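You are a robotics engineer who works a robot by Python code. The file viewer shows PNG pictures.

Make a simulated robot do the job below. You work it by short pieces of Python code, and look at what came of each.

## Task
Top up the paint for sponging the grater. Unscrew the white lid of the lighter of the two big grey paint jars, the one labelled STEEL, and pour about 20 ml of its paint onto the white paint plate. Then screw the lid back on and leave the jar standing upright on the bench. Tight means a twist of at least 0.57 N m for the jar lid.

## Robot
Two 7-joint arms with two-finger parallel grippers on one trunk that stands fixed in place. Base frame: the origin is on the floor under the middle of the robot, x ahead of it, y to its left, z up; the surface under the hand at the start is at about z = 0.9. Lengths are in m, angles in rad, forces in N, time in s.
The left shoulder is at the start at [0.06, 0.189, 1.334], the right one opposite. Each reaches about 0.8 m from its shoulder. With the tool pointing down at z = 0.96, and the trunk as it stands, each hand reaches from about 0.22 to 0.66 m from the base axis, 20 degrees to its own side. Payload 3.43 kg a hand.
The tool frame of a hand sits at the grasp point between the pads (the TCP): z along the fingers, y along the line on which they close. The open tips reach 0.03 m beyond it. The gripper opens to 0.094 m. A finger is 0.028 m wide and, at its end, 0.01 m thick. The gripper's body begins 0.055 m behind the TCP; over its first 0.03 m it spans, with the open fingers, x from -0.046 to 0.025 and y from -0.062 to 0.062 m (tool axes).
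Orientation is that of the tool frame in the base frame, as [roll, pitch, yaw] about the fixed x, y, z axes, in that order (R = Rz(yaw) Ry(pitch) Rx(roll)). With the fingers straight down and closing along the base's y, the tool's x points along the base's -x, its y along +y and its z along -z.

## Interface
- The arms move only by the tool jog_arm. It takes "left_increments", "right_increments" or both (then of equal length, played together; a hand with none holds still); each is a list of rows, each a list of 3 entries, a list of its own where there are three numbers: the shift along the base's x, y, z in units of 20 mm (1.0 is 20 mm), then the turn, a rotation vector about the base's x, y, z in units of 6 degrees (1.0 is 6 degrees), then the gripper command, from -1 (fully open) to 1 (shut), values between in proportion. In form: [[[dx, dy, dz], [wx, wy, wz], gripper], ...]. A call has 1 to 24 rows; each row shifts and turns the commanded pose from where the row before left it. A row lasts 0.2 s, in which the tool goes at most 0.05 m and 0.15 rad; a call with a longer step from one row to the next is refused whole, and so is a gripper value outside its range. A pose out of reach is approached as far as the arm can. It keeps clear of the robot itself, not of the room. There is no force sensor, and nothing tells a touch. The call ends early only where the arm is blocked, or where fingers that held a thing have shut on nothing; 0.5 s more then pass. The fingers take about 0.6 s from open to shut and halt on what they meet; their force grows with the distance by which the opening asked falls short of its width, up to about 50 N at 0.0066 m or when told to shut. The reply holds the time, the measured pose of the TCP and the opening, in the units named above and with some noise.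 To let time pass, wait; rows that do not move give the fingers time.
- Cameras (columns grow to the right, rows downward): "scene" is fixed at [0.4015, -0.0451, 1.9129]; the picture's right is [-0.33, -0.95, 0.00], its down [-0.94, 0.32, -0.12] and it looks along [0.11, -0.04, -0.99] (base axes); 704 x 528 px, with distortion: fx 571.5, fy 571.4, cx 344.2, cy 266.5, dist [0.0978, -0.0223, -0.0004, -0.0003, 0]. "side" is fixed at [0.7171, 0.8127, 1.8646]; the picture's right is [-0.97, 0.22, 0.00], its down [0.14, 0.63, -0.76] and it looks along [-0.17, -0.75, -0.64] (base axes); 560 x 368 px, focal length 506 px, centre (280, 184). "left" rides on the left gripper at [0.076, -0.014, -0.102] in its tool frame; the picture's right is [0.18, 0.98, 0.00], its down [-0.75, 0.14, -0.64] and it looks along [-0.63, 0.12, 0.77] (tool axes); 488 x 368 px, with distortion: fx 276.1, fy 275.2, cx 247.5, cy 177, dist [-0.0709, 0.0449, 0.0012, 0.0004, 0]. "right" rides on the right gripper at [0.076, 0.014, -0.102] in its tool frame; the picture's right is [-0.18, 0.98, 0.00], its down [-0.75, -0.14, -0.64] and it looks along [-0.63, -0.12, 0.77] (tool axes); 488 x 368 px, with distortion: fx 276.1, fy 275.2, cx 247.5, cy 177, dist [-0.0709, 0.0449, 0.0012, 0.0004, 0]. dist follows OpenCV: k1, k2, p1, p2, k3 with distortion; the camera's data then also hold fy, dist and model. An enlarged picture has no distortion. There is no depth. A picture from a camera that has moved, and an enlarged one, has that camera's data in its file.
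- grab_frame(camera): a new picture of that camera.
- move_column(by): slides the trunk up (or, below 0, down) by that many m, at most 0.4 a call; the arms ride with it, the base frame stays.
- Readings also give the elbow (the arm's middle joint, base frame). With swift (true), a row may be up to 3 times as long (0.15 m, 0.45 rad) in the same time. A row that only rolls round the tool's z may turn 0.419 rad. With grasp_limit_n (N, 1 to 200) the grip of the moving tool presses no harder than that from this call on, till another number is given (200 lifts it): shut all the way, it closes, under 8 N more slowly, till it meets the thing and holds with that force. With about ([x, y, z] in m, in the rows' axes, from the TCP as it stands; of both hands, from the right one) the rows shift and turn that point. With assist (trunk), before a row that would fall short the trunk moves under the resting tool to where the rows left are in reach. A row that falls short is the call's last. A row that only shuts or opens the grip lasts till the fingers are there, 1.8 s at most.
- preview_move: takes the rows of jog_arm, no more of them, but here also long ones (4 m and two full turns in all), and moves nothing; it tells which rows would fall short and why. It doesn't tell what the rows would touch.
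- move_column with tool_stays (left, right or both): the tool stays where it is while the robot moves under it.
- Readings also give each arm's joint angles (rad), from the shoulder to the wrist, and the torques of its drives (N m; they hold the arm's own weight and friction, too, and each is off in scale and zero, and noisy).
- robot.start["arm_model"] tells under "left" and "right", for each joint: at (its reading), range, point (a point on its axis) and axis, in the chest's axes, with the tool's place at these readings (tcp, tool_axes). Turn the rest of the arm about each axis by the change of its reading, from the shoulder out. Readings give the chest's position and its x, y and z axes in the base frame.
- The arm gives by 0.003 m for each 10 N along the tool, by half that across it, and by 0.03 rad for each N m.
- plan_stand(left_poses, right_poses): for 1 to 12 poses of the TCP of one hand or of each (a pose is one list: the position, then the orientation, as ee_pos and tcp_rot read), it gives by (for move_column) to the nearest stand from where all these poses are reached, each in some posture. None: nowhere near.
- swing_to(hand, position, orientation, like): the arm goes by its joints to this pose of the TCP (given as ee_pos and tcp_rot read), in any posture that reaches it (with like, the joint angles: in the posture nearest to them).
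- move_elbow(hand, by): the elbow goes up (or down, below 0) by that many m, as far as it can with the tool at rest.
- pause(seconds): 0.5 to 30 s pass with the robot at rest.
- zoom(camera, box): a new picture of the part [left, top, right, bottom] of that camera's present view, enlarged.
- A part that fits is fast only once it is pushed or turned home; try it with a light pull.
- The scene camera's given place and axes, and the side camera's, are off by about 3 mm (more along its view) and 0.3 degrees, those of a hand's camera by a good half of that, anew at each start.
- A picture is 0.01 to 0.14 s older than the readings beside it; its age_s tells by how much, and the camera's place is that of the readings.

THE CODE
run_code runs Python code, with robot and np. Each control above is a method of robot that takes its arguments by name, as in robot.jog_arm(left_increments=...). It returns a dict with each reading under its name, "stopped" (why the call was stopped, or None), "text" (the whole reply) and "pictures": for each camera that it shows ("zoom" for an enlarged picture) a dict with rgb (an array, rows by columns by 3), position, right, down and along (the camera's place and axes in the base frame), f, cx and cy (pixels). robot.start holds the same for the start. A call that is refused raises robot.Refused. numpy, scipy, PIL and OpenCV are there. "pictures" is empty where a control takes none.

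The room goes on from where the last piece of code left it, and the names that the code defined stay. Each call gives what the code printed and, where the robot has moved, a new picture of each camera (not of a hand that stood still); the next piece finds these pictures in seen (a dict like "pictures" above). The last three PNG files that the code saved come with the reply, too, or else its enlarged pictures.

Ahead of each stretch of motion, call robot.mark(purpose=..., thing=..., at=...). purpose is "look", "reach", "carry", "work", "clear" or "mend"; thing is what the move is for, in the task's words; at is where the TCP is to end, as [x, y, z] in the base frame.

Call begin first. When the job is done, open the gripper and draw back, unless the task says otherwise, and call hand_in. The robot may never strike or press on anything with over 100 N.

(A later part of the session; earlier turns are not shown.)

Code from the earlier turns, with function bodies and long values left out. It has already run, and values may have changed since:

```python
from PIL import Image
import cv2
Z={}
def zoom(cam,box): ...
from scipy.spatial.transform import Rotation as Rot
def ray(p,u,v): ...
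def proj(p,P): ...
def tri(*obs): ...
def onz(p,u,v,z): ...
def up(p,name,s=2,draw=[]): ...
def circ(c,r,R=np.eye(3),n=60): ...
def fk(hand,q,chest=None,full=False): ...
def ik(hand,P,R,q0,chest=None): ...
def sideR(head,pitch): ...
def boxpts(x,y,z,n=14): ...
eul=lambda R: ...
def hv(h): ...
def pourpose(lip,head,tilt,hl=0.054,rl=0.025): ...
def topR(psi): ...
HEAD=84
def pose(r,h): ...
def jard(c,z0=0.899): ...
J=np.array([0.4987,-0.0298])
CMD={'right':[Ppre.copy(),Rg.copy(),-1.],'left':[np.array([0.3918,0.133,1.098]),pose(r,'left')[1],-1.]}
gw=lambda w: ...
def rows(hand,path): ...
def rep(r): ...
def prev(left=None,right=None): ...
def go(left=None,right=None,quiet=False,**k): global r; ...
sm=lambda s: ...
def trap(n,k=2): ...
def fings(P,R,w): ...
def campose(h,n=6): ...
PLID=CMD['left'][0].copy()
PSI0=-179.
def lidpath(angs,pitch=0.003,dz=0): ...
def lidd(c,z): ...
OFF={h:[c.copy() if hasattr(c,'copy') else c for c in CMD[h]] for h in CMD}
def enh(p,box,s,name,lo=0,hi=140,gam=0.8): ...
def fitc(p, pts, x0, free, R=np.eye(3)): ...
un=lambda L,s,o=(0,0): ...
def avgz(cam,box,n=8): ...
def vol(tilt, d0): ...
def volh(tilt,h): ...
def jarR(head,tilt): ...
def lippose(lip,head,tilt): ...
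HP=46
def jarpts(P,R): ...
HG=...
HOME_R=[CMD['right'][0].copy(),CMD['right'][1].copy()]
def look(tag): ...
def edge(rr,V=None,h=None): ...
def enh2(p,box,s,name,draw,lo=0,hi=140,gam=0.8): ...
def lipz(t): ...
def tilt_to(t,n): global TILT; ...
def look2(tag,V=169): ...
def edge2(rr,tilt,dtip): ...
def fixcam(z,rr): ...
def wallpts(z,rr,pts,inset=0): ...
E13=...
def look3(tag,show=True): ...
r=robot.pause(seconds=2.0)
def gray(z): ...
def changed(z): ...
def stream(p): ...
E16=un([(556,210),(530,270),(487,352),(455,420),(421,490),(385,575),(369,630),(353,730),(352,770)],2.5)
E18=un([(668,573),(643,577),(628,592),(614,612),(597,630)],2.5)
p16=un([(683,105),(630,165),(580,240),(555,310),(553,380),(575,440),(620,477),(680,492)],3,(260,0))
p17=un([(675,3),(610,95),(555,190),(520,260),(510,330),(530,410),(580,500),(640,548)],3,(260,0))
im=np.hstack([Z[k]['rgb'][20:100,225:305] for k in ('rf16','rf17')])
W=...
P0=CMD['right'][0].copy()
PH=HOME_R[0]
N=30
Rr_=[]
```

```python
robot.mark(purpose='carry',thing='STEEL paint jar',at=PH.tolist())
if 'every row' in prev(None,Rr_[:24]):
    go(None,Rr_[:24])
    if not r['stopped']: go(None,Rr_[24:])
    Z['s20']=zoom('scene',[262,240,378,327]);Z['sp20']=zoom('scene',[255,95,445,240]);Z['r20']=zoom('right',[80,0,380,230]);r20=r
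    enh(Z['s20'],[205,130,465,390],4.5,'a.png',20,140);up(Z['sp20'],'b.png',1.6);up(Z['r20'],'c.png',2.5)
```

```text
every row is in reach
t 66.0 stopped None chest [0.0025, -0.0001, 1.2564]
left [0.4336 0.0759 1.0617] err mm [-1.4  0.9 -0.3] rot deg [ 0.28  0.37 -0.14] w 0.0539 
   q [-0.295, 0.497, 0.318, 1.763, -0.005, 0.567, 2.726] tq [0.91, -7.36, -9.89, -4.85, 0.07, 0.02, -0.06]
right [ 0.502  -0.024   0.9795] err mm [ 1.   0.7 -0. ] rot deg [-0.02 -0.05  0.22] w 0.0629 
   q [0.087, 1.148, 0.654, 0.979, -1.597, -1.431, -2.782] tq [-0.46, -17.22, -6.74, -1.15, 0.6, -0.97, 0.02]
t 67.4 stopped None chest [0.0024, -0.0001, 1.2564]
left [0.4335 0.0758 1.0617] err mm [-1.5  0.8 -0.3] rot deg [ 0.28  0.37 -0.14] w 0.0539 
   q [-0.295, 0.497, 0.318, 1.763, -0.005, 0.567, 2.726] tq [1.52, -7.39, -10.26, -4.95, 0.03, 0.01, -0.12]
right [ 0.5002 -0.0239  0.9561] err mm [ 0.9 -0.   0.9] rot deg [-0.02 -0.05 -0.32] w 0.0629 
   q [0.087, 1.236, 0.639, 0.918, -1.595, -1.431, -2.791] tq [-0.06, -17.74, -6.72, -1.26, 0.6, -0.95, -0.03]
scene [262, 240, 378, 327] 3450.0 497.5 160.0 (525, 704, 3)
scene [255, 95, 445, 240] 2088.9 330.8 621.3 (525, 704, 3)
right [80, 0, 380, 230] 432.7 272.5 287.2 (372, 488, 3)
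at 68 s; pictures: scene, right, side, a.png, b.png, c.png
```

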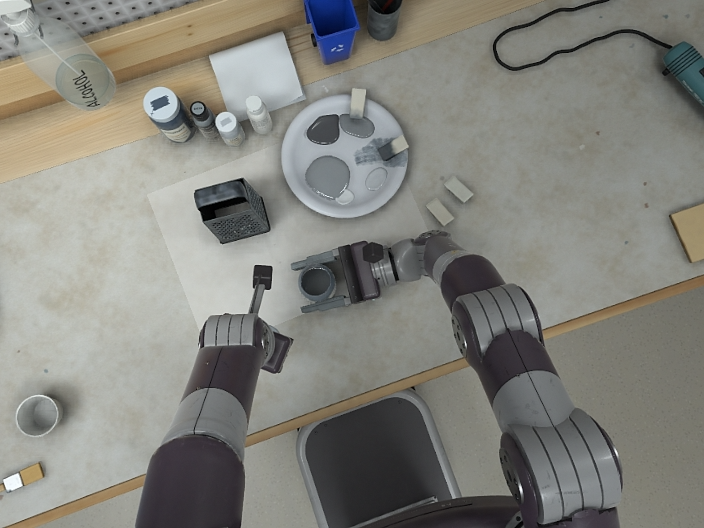

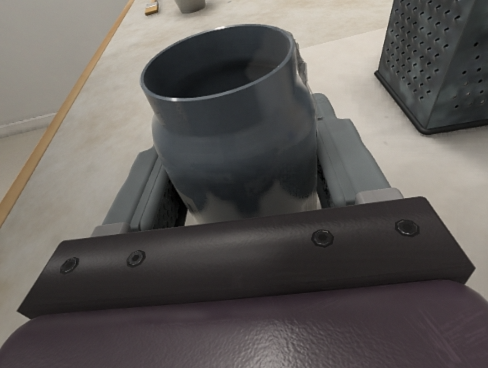

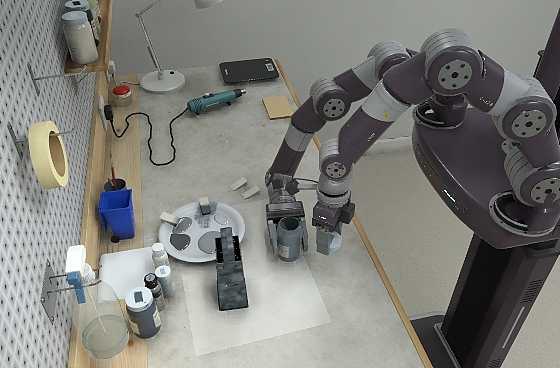

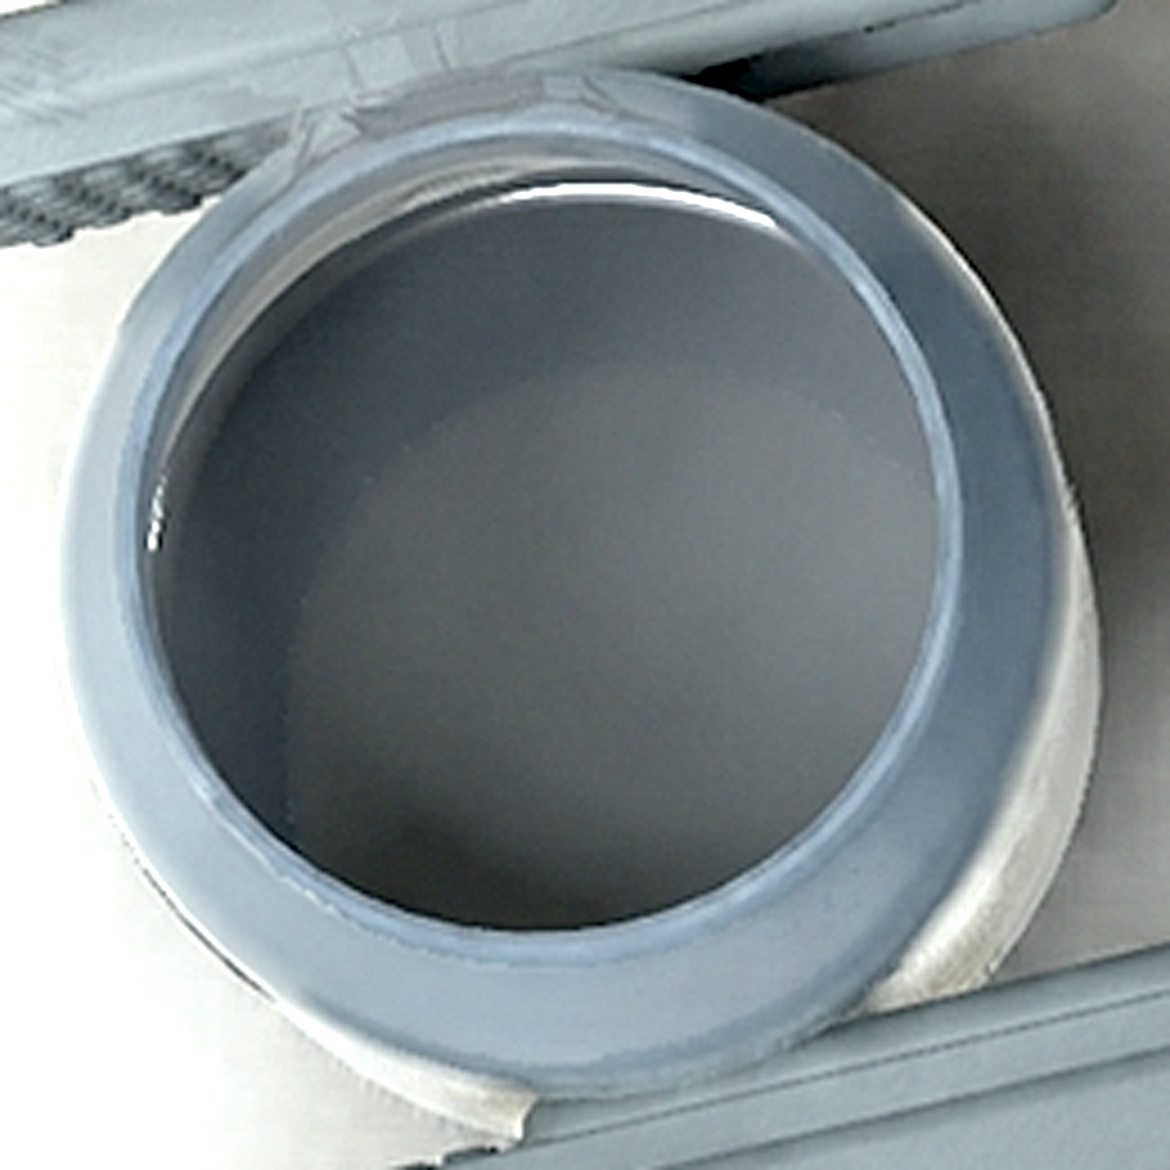

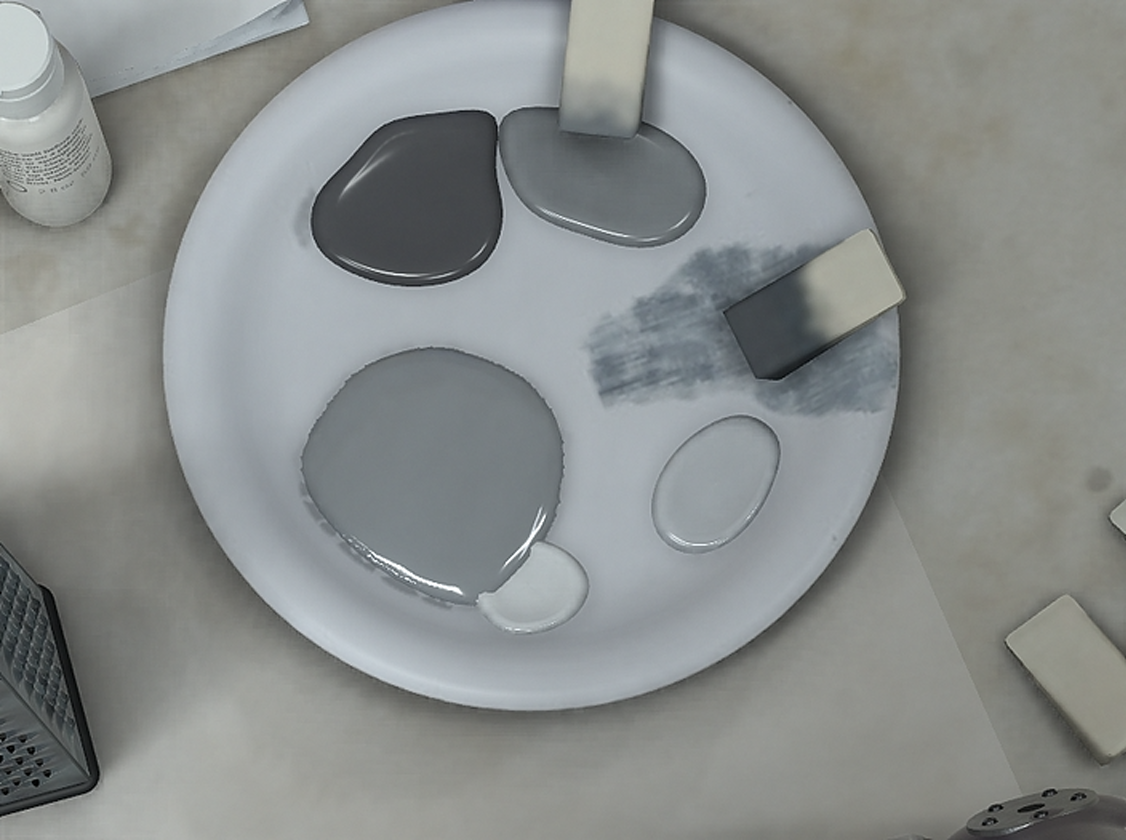

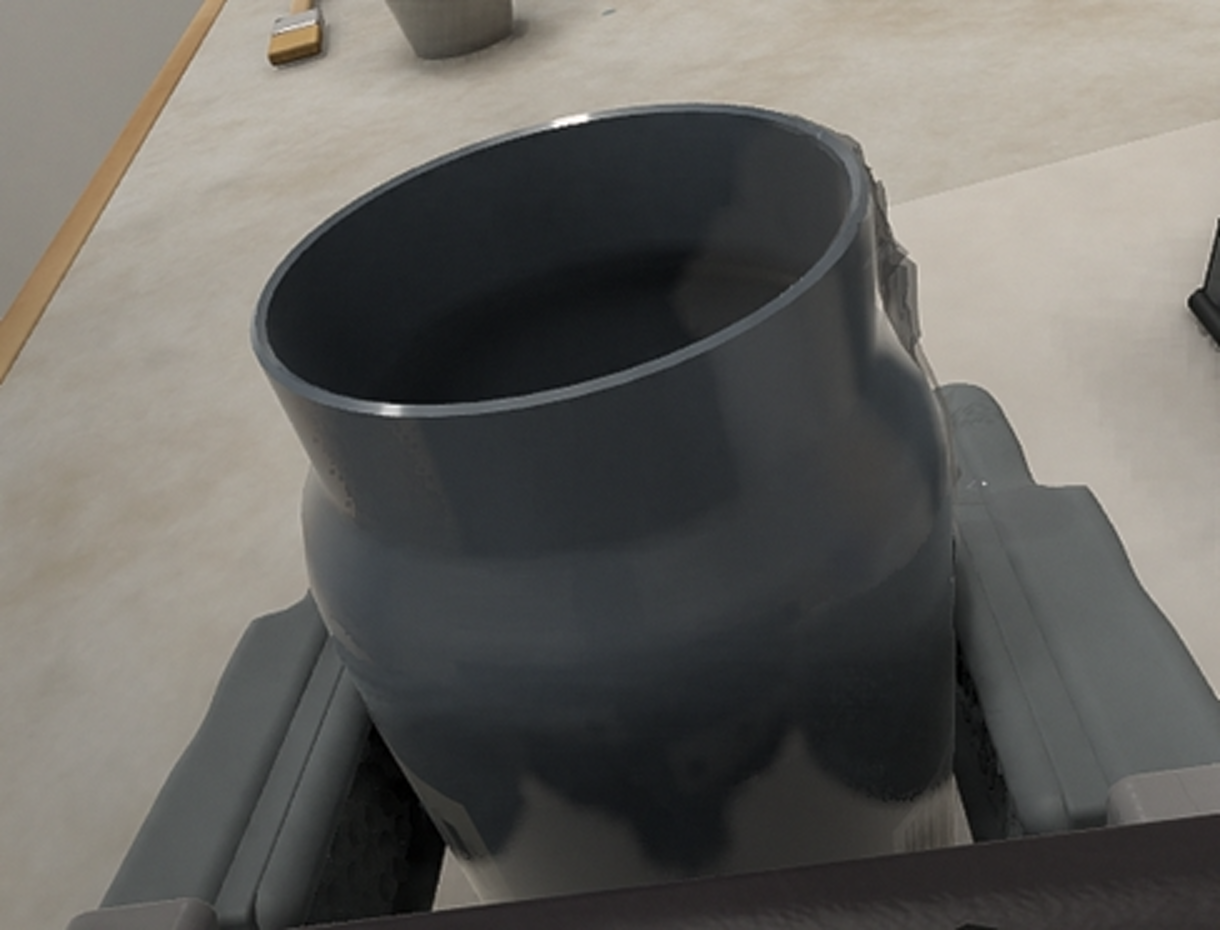

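```python
Z['s21']=zoom('scene',[262,240,378,327]);Z['d21']=avgz('side',[244,206,336,267],4)
def prof(z,x0,x1): return z['rgb'].astype(float).mean(2)[:,x0:x1].mean(1)
for k in ('s8','s21'):
    p=prof(Z[k],334,343);w=np.clip(p[163:177]-110,0,None);hl=(w*np.arange(163,177)).sum()/w.sum()
    p=prof(Z[k],322,332);d=np.clip(np.diff(p)[328:341],0,None)**2;rim=(d*np.arange(328,341)).sum()/d.sum()
    print(k,'highlight',hl,'rim',rim)
a=Z['s8']['rgb'].astype(np.float32).mean(2);b=Z['s21']['rgb'].astype(np.float32).mean(2)
def shift(a,b,box):
    A=a[box[1]:box[3],box[0]:box[2]];B=b[box[1]:box[3],box[0]:box[2]]
    return cv2.findTransformECC(A,B,np.eye(2,3,dtype=np.float32),cv2.MOTION_TRANSLATION)[1][:,2]
print('finger',shift(a,b,[220,385,400,450]),'rim',shift(a,b,[240,290,400,345]))
z={'rgb':cv2.GaussianBlur(np.hstack([Z['d8a']['rgb'][50:200,190:360],Z['d21']['rgb'][50:200,190:360]]),(0,0),0.7)}
enh(z,[0,0,340,150],4.5,'a.png',15,45,1)
Z['dp21']=zoom('side',[155,195,247,256]);up(Z['dp21'],'b.png',2.5)
```

```text
scene [262, 240, 378, 327] 3450.0 497.5 160.0 (525, 704, 3)
noise 0.61219615
s8 highlight 167.1922033898305 rim 334.421582991401
s21 highlight 170.34564213956014 rim 334.33931872029353
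finger [-0.5027 -0.2338] rim [-0.3244 -0.1924]
side [155, 195, 247, 256] 3049.8 756.6 -66.4 (368, 560, 3)
at 68 s; pictures: a.png, b.png
```

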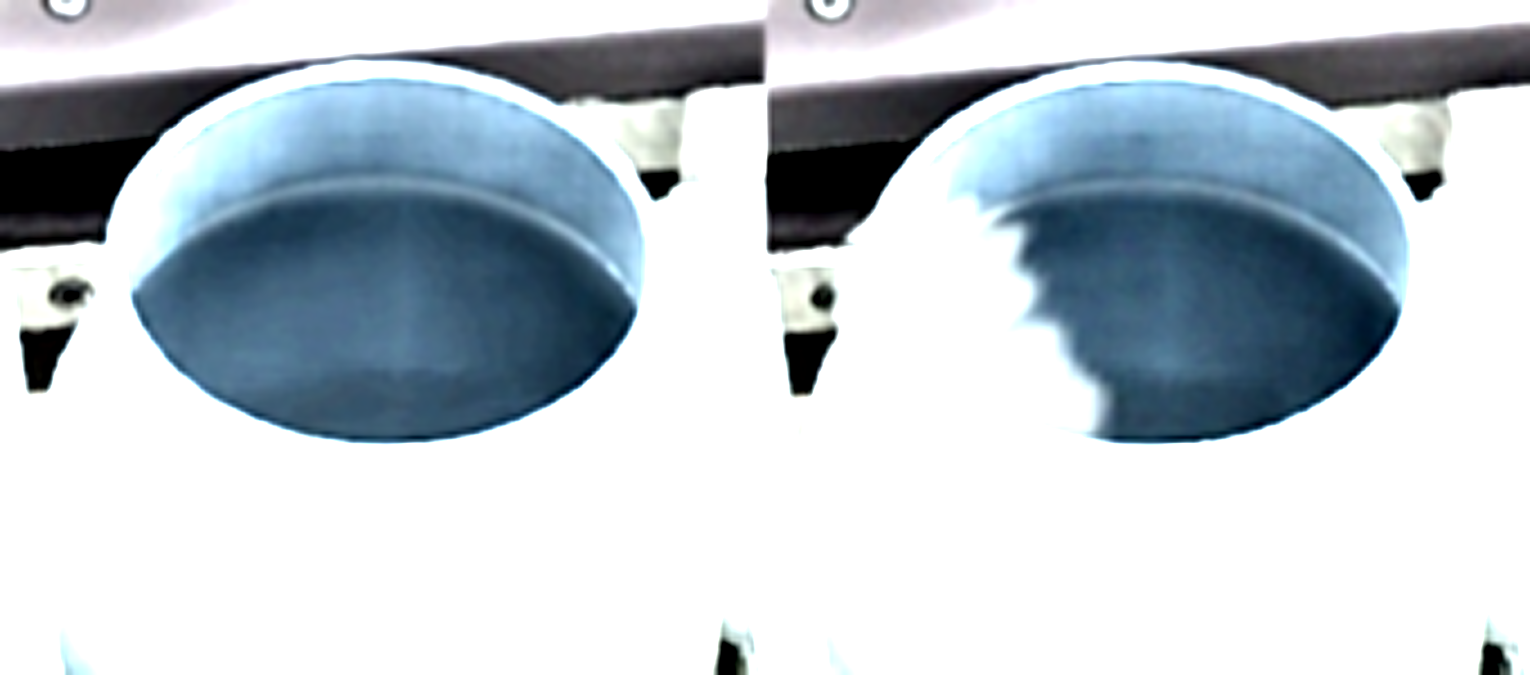

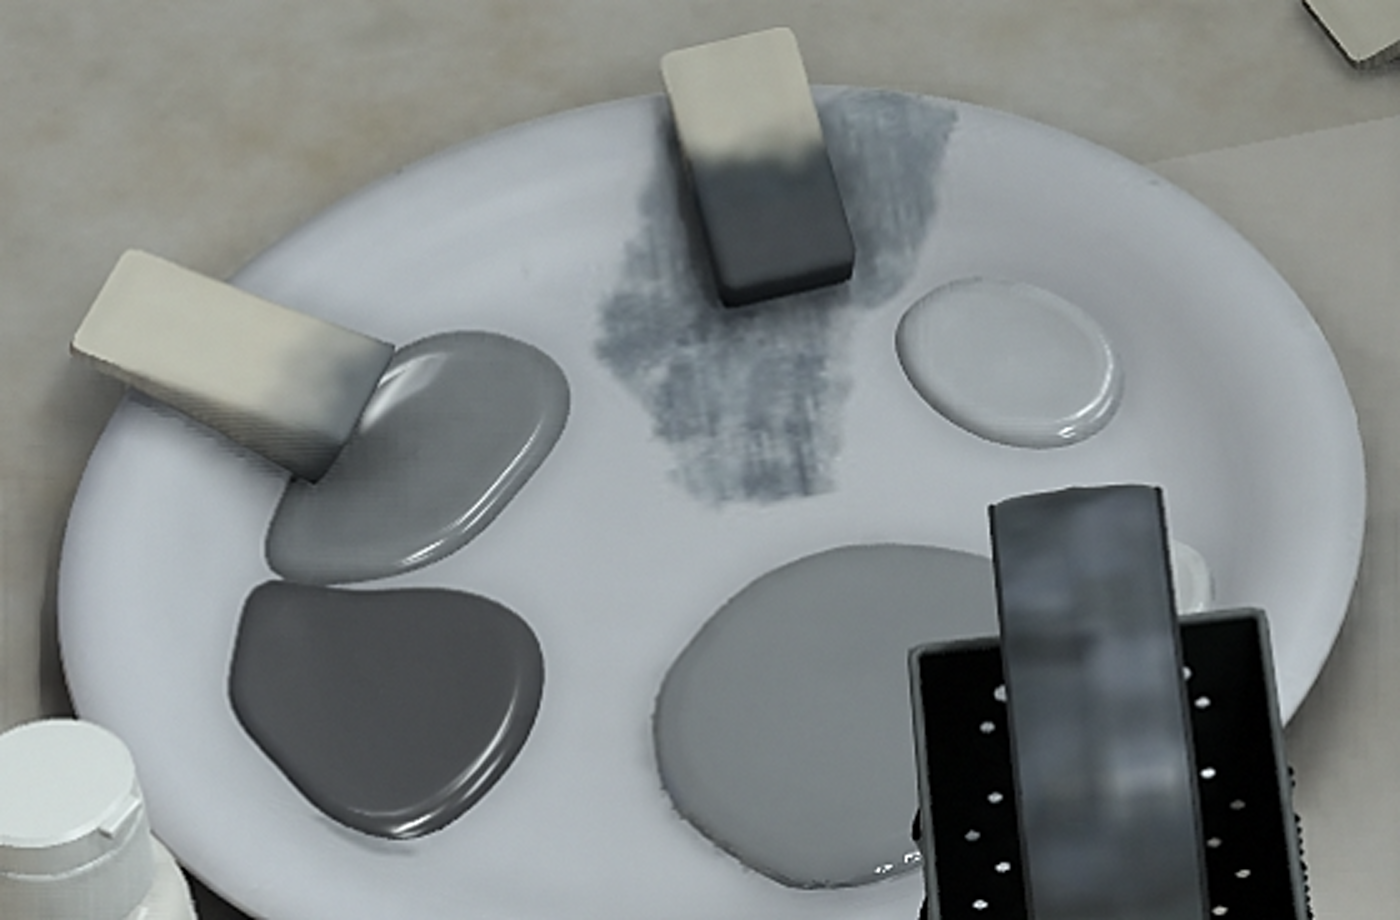

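```python
P0,R0,_=CMD['left'];PB=OFF['left'][0].copy();PB[2]=1.0435
N=11
L=[(np.array([*(P0[:2]+(PB[:2]-P0[:2])*sm((i+1)/8)),P0[2]+(PB[2]-P0[2])*sm((i-5)/5)]),R0,1) for i in range(N)]
robot.mark(purpose='carry',thing='white lid',at=OFF['left'][0].tolist())
go(L)
Z['r22']=zoom('right',[80,0,380,230]);Z['d22']=zoom('side',[235,185,345,270]);Z['l22']=zoom('left',[130,50,370,230])
up(Z['r22'],'a.png',2.5);up(Z['r6'],'b.png',2.5);up(Z['l22'],'c.png',2.5)
```

```text
t 70.7 stopped None chest [0.0026, -0.0005, 1.2564]
left [ 0.4994 -0.0295  1.0434] err mm [-1.   0.  -0.1] rot deg [ 0.11 -0.02 -0.02] w 0.0539 
   q [-0.463, 0.834, 0.188, 1.33, -0.005, 0.787, 2.892] tq [1.46, -9.85, -11.01, -5.44, 0.09, -0.1, -0.08]
right [ 0.5006 -0.0241  0.956 ] err mm [ 1.3 -0.2  0.8] rot deg [-0.    0.05  0.03] w 0.0629 
   q [0.087, 1.243, 0.632, 0.911, -1.604, -1.436, -2.782] tq [0.18, -17.03, -6.79, -1.41, 0.57, -0.86, -0.02]
right [80, 0, 380, 230] 432.7 272.5 287.2 (372, 488, 3)
side [235, 185, 345, 270] 2188.7 236.7 -4.3 (368, 560, 3)
left [130, 50, 370, 230] 548.4 238.9 262.3 (372, 488, 3)
at 71 s; pictures: scene, left, side, a.png, b.png, c.png
```

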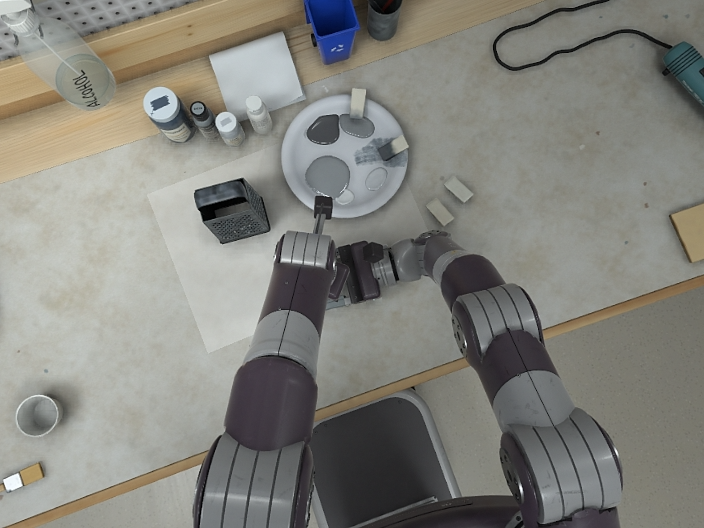

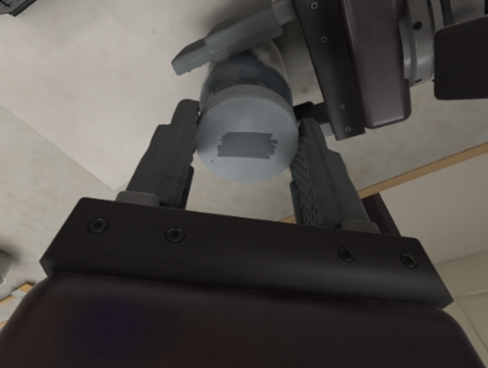

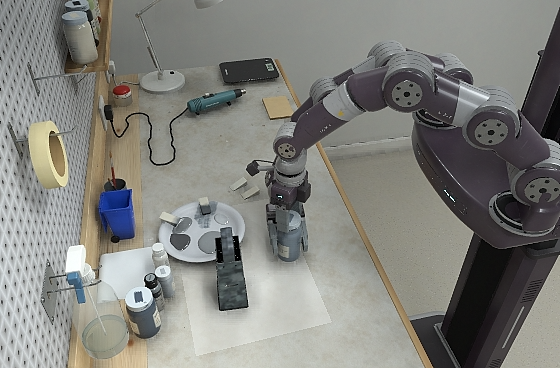

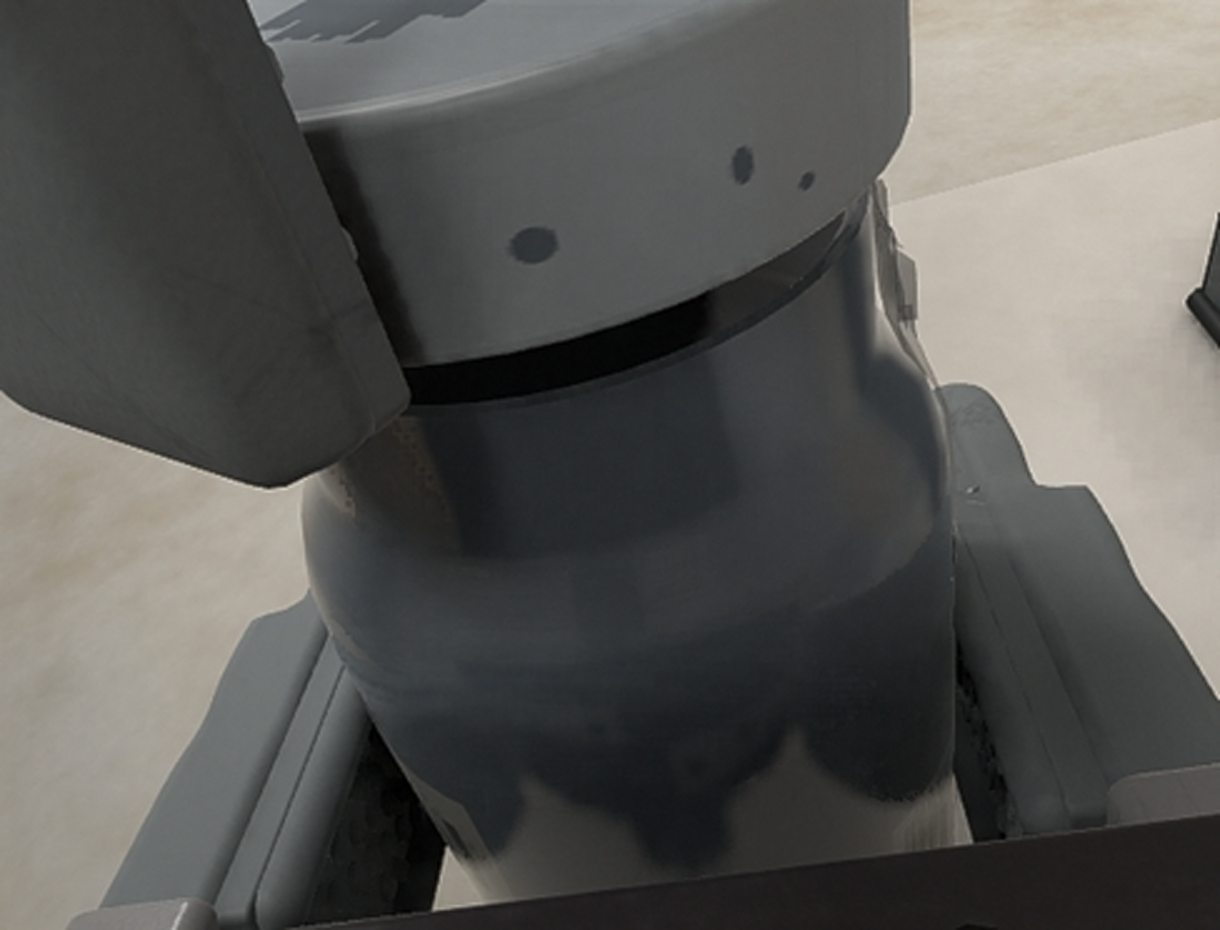

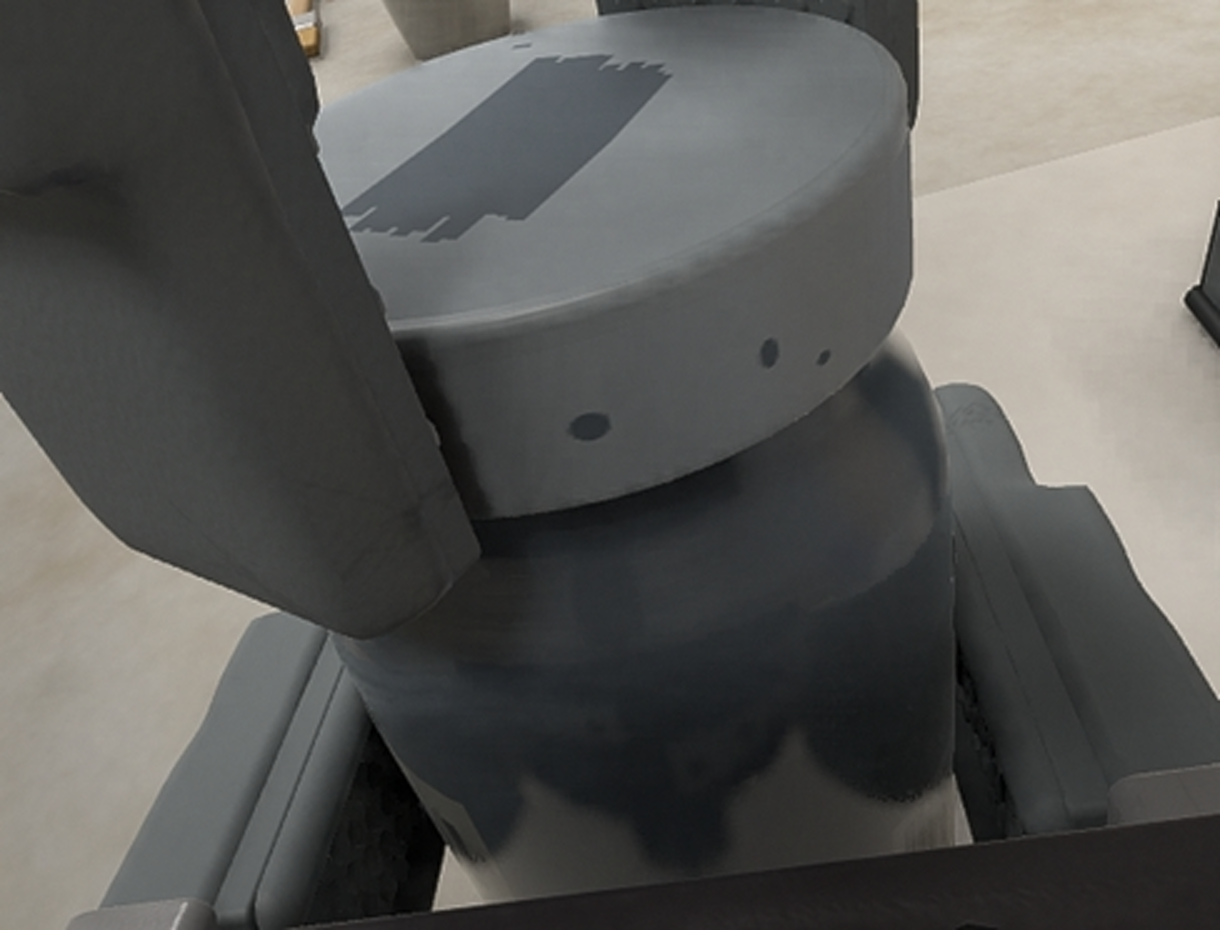

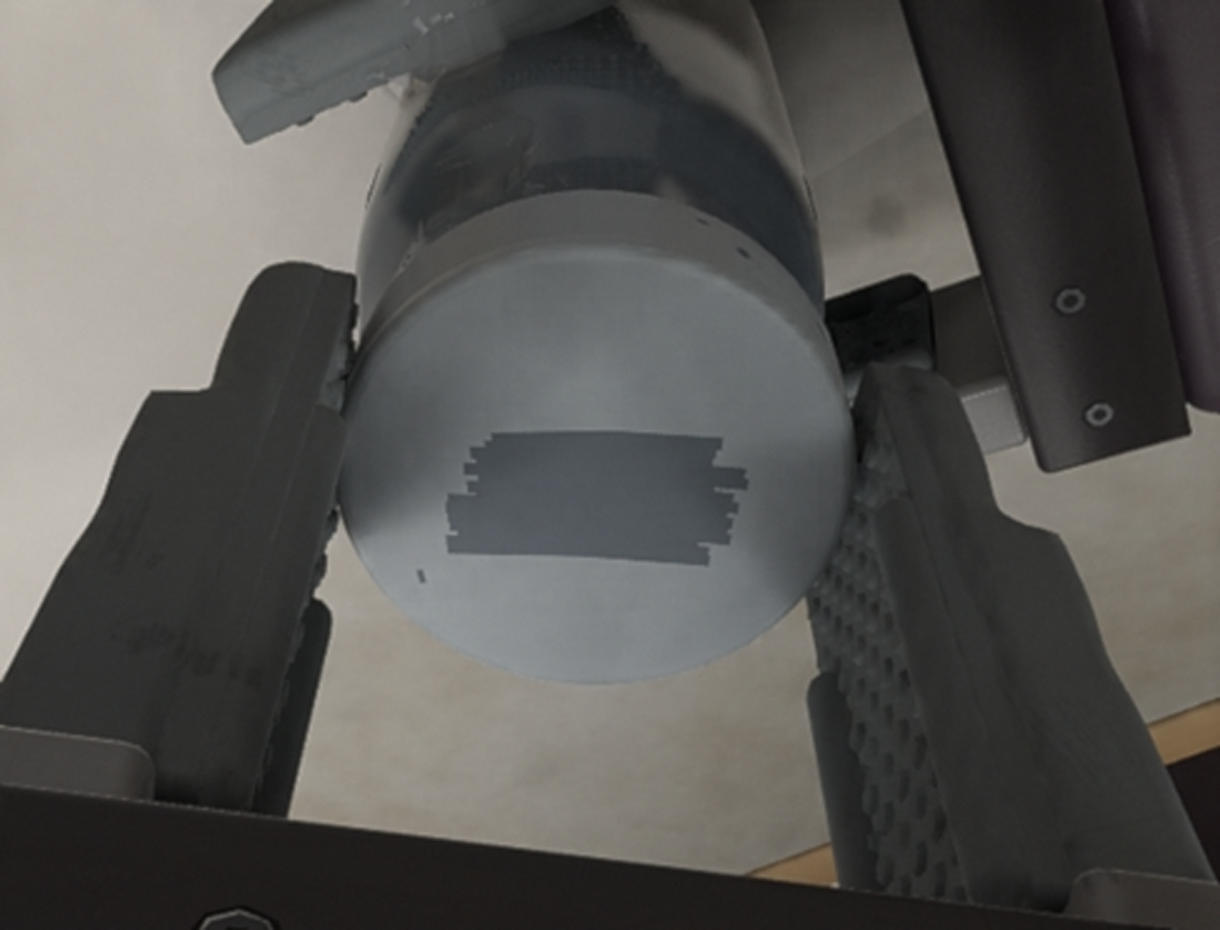

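```python
b22=un([(420,365),(500,354),(600,329),(700,294),(800,240),(860,192),(895,150),(910,108)],2.5)
b6=un([(490,519),(560,510),(650,488),(740,452),(810,410),(870,359),(900,315),(913,268)],2.5)
b5=un([(305,509),(350,536),(420,553),(500,556),(600,542),(700,513),(800,464),(860,415),(900,355),(912,305)],2.5)
for nm,b_ in (('threaded',b5),('off',b6),('now',b22)): print(nm,fitc(Z['r8'],b_,[*J,1.0,.0277],[0,1,2]))
```

```text
threaded (array([ 0.4988, -0.0283,  0.9997,  0.0277]), np.float64(0.7))
off (array([ 0.4986, -0.0295,  1.0039,  0.0277]), np.float64(0.24))
now (array([ 0.5108, -0.202 ,  1.0748,  0.0277]), np.float64(0.68))
at 71 s; pictures: none, as the robot has not moved
```

```python
print(fitc(Z['r8'],b22,[*J,1.016,.0277],[0,1,2]))
```

```text
(array([ 0.4986, -0.03  ,  1.0156,  0.0277]), np.float64(0.68))
at 71 s; pictures: none, as the robot has not moved
```

```python
P0,R0,_=CMD['left'];PS=OFF['left'][0]+[0.0002,0.0008,-0.0015]
L=[(np.array([*PS[:2],P0[2]+(PS[2]-P0[2])*s]),R0,1) for s in (.1,.3,.55,.8,.95,1)]
go(L)
Z['r23']=zoom('right',[80,0,380,230])
zs=r['left_ee_pos'][2]
if zs<1.034 and not r['stopped']:
    robot.mark(purpose='work',thing='white lid',at=(PLID-[0,0,.0015]).tolist())
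    def onpath(angs): return [(PLID+np.array([0.0002,0.0008,0])*np.clip((a-200)/118,0,1)+[0,0,0.0042*max(a,0)/360-0.0015],topR(PSI0+a),1) for a in angs]
    go(onpath([312,300,283,263,243,223,203,183,163,143,123,107,95,87]))
    Z['r24']=zoom('right',[80,0,380,230]);Z['d24']=zoom('side',[235,185,345,270])
    Image.fromarray(cv2.resize(np.vstack([np.hstack([Z['r6']['rgb'],Z['r23']['rgb']]),np.hstack([Z['r5']['rgb'],Z['r24']['rgb']])]),None,fx=1.5,fy=1.5,interpolation=cv2.INTER_CUBIC)).save('a.png')
    Image.fromarray(cv2.resize(np.hstack([Z['d5']['rgb'][100:350,170:380],Z['d24']['rgb'][100:350,170:380]]),None,fx=3.5,fy=3.5,interpolation=cv2.INTER_CUBIC)).save('b.png')
```

```text
t 72.3 stopped None chest [0.0027, -0.0005, 1.2564]
left [ 0.5004 -0.0287  1.0296] err mm [-0.2  0.  -0.1] rot deg [ 0.19 -0.09 -0.02] w 0.0539 
   q [-0.461, 0.857, 0.199, 1.323, -0.005, 0.759, 2.892] tq [0.51, -9.88, -11.93, -6.1, -0.01, 0.22, -0.11]
right [ 0.5007 -0.0243  0.9561] err mm [ 1.4 -0.4  0.9] rot deg [-0.    0.05  0.03] w 0.0629 
   q [0.087, 1.241, 0.632, 0.911, -1.606, -1.436, -2.782] tq [0.24, -17.47, -6.61, -1.08, 0.69, -0.71, -0.08]
right [80, 0, 380, 230] 432.7 272.5 287.2 (372, 488, 3)
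t 75.7 stopped None chest [0.0025, -0.0005, 1.2565]
left [ 0.4989 -0.0287  1.0277] err mm [-1.5  0.8  0.7] rot deg [0.06 0.09 0.01] w 0.0539 
   q [-0.459, 0.846, 0.239, 1.292, 0.002, 0.766, -1.148] tq [0.28, -9.38, -11.17, -6.04, 0.2, -0.69, -0.21]
right [ 0.5003 -0.0242  0.9558] err mm [ 1.  -0.3  0.6] rot deg [0.3  0.17 0.19] w 0.0629 
   q [0.087, 1.244, 0.632, 0.909, -1.602, -1.438, -2.782] tq [-1.33, -17.24, -6.32, -1.1, 0.29, -1.06, -0.13]
right [80, 0, 380, 230] 432.7 272.5 287.2 (372, 488, 3)
side [235, 185, 345, 270] 2188.7 236.7 -4.3 (368, 560, 3)
at 76 s; pictures: scene, left, side, a.png, b.png
```

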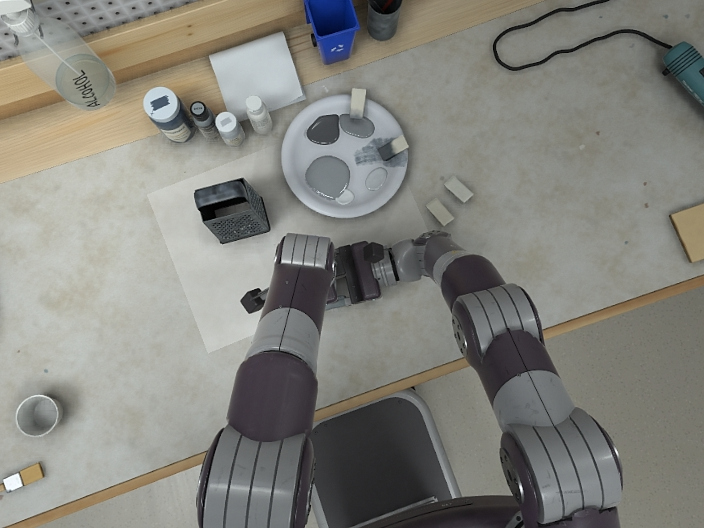

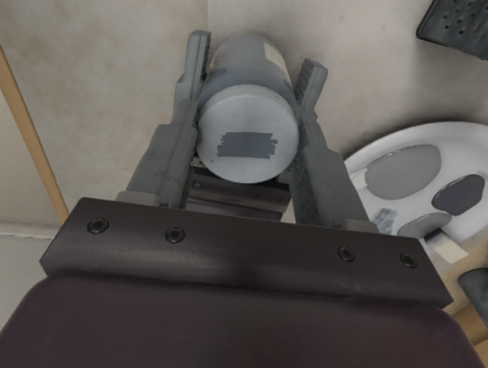

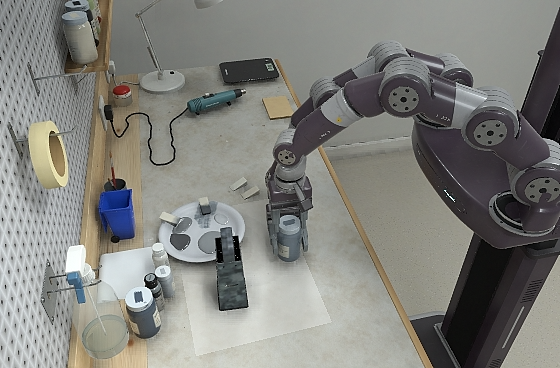

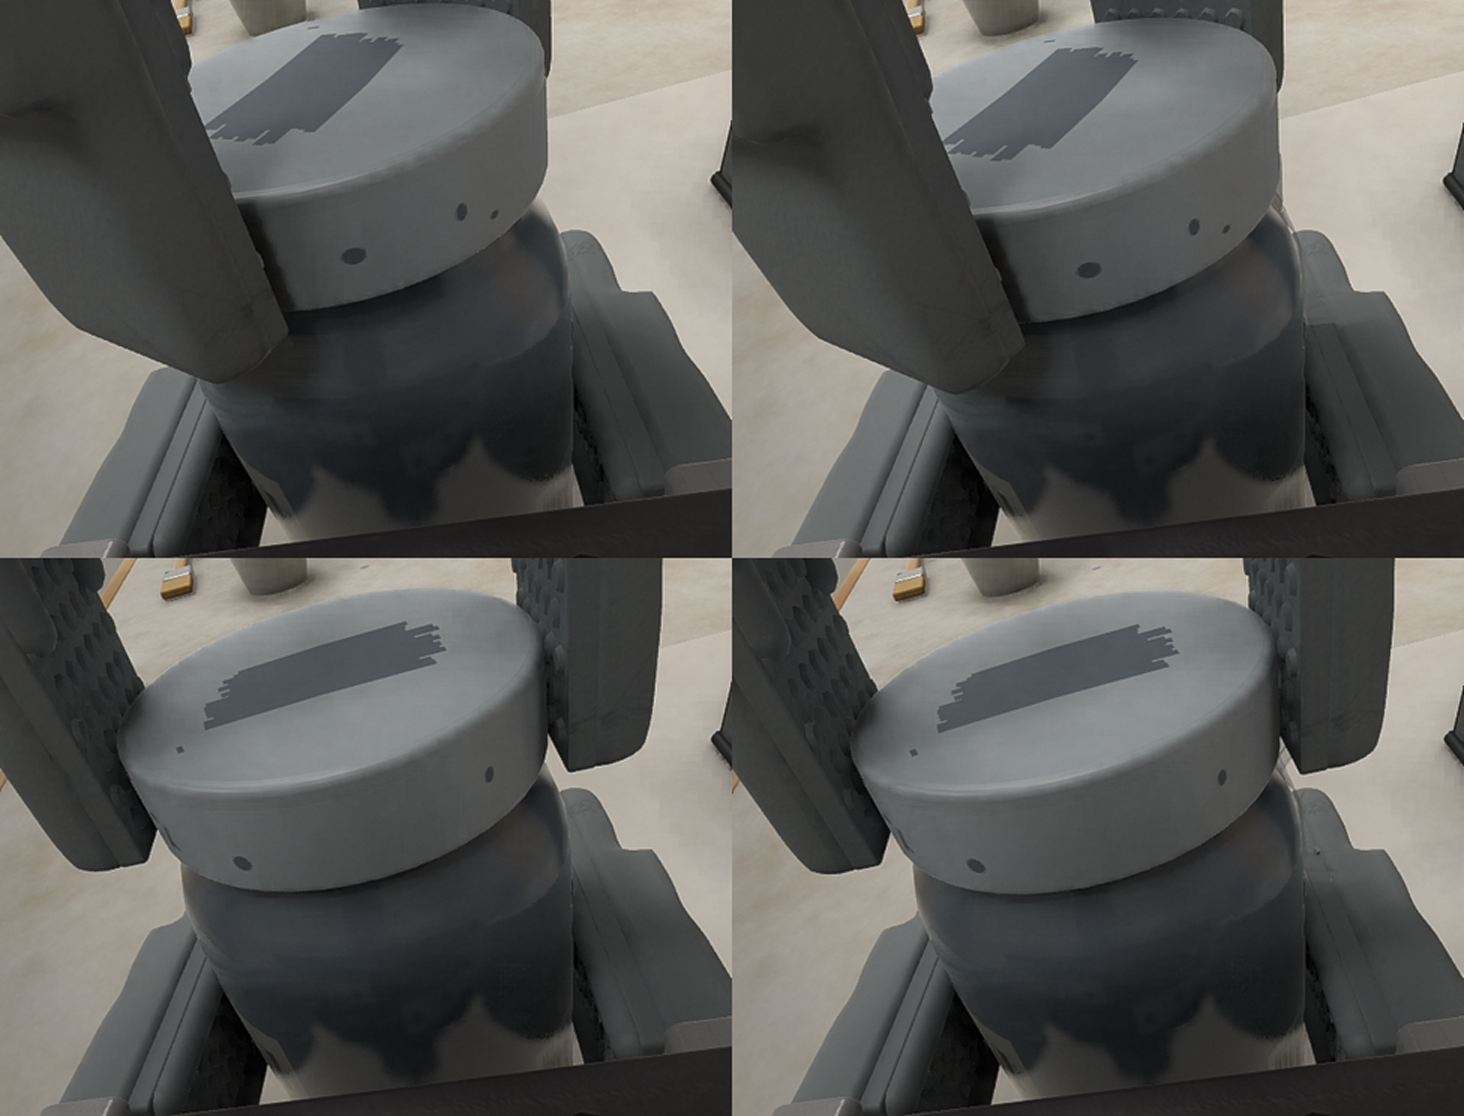

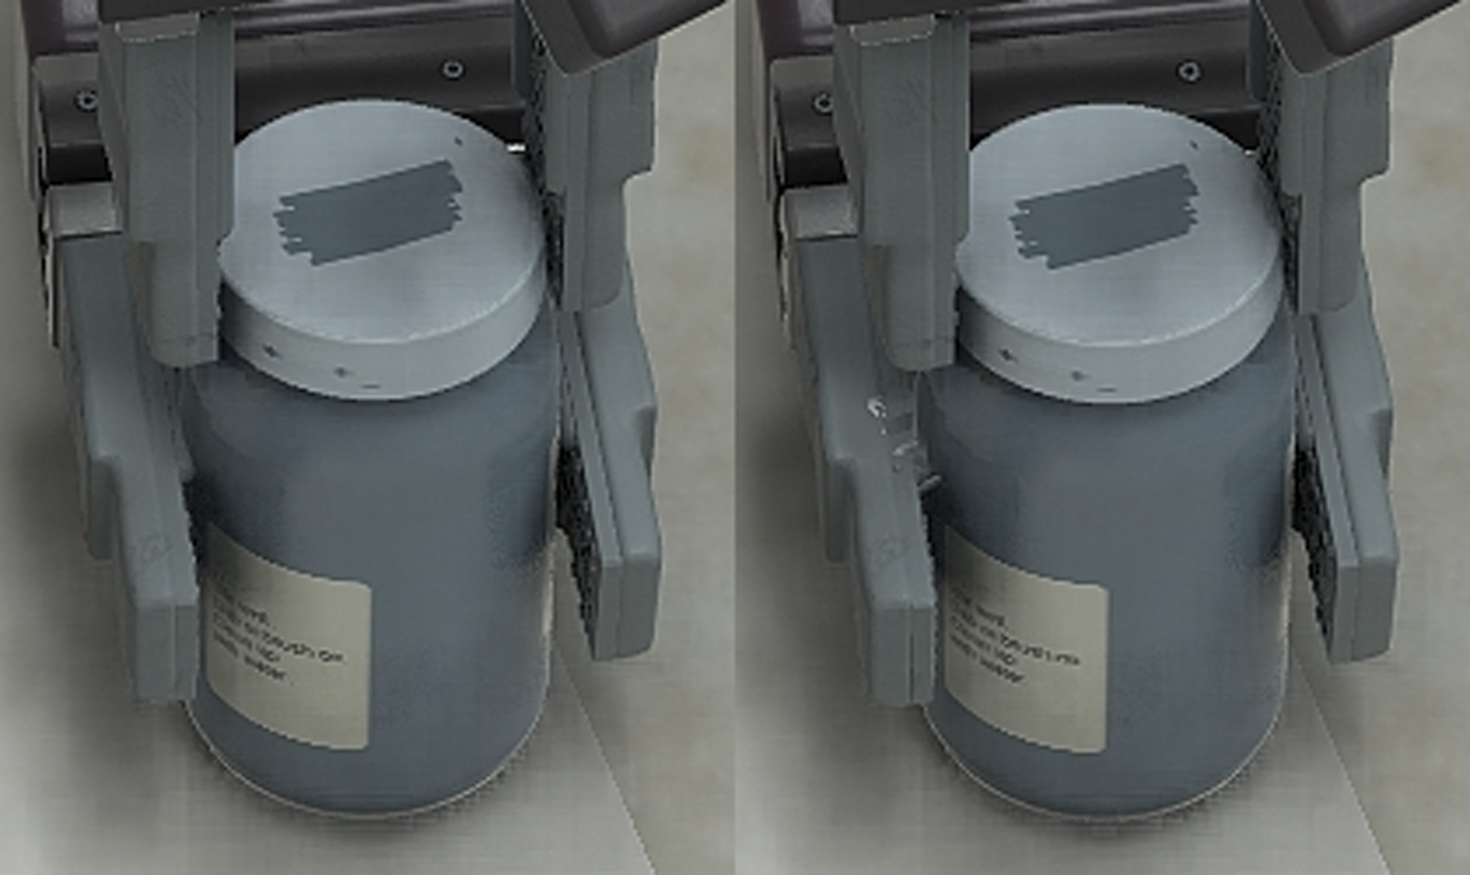

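```python
def tq():
    P,R=pose(r,'left');e=np.degrees(Rot.from_matrix(R@CMD['left'][1].T).as_rotvec())[2]
    P2,R2=pose(r,'right');e2=np.degrees(Rot.from_matrix(R2@CMD['right'][1].T).as_rotvec())[2]
    T=-(r['left_joint torques'][6]+0.11)
    print('ang',ANG,'T',round(T,2),'lag',e.round(2),'right yaw',e2.round(2),'z',P[2],'w',r['left_gripper_width'],r['right_gripper_width'],r['stopped']);return T
go(onpath([79,66,53,43,38]),quiet=True);ANG=38;T=tq()
while T<0.85 and ANG>-6 and not r['stopped']:
    st=8 if (T<0.2 and ANG>20) else (4 if T<0.5 else 2.5)
    go(onpath([ANG-st/2,ANG-st]),quiet=True);ANG-=st;T=tq()
rep(r)
Z['r25']=zoom('right',[80,0,380,230]);Z['d25']=zoom('side',[235,185,345,270]);Z['l25']=zoom('left',[130,50,370,230])
Image.fromarray(cv2.resize(np.vstack([np.hstack([Z['r4']['rgb'],Z['r25']['rgb']]),np.hstack([Z['l4']['rgb'],Z['l25']['rgb']])]),None,fx=1.5,fy=1.5,interpolation=cv2.INTER_CUBIC)).save('a.png')
Image.fromarray(cv2.resize(np.hstack([Z['d24']['rgb'][100:350,170:380],Z['d25']['rgb'][100:350,170:380]]),None,fx=3.5,fy=3.5,interpolation=cv2.INTER_CUBIC)).save('b.png')
```

```text
ang 38 T 2.93 lag 3.8 right yaw -3.76 z 1.0275 w 0.0539 0.0629 None
t 77.4 stopped None chest [0.0028, -0.0015, 1.2554]
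left [ 0.4989 -0.0289  1.0275] err mm [-1.5  0.6  1.1] rot deg [-0.1   0.06  3.8 ] w 0.0539 
   q [-0.459, 0.845, 0.246, 1.285, 0.002, 0.766, -1.937] tq [-1.48, -9.22, -9.59, -3.98, -1.1, 0.44, -3.04]
right [ 0.4999 -0.0235  0.955 ] err mm [ 0.6  0.4 -0.2] rot deg [-0.06  0.05 -3.76] w 0.0629 
   q [0.086, 1.204, 0.672, 0.953, -1.532, -1.412, -2.827] tq [-2.24, -15.14, -6.38, -1.27, -1.92, -0.9, -0.24]
right [80, 0, 380, 230] 432.7 272.5 287.2 (372, 488, 3)
side [235, 185, 345, 270] 2188.7 236.7 -4.3 (368, 560, 3)
left [130, 50, 370, 230] 548.4 238.9 262.3 (372, 488, 3)
at 78 s; pictures: scene, left, side, a.png, b.png
```

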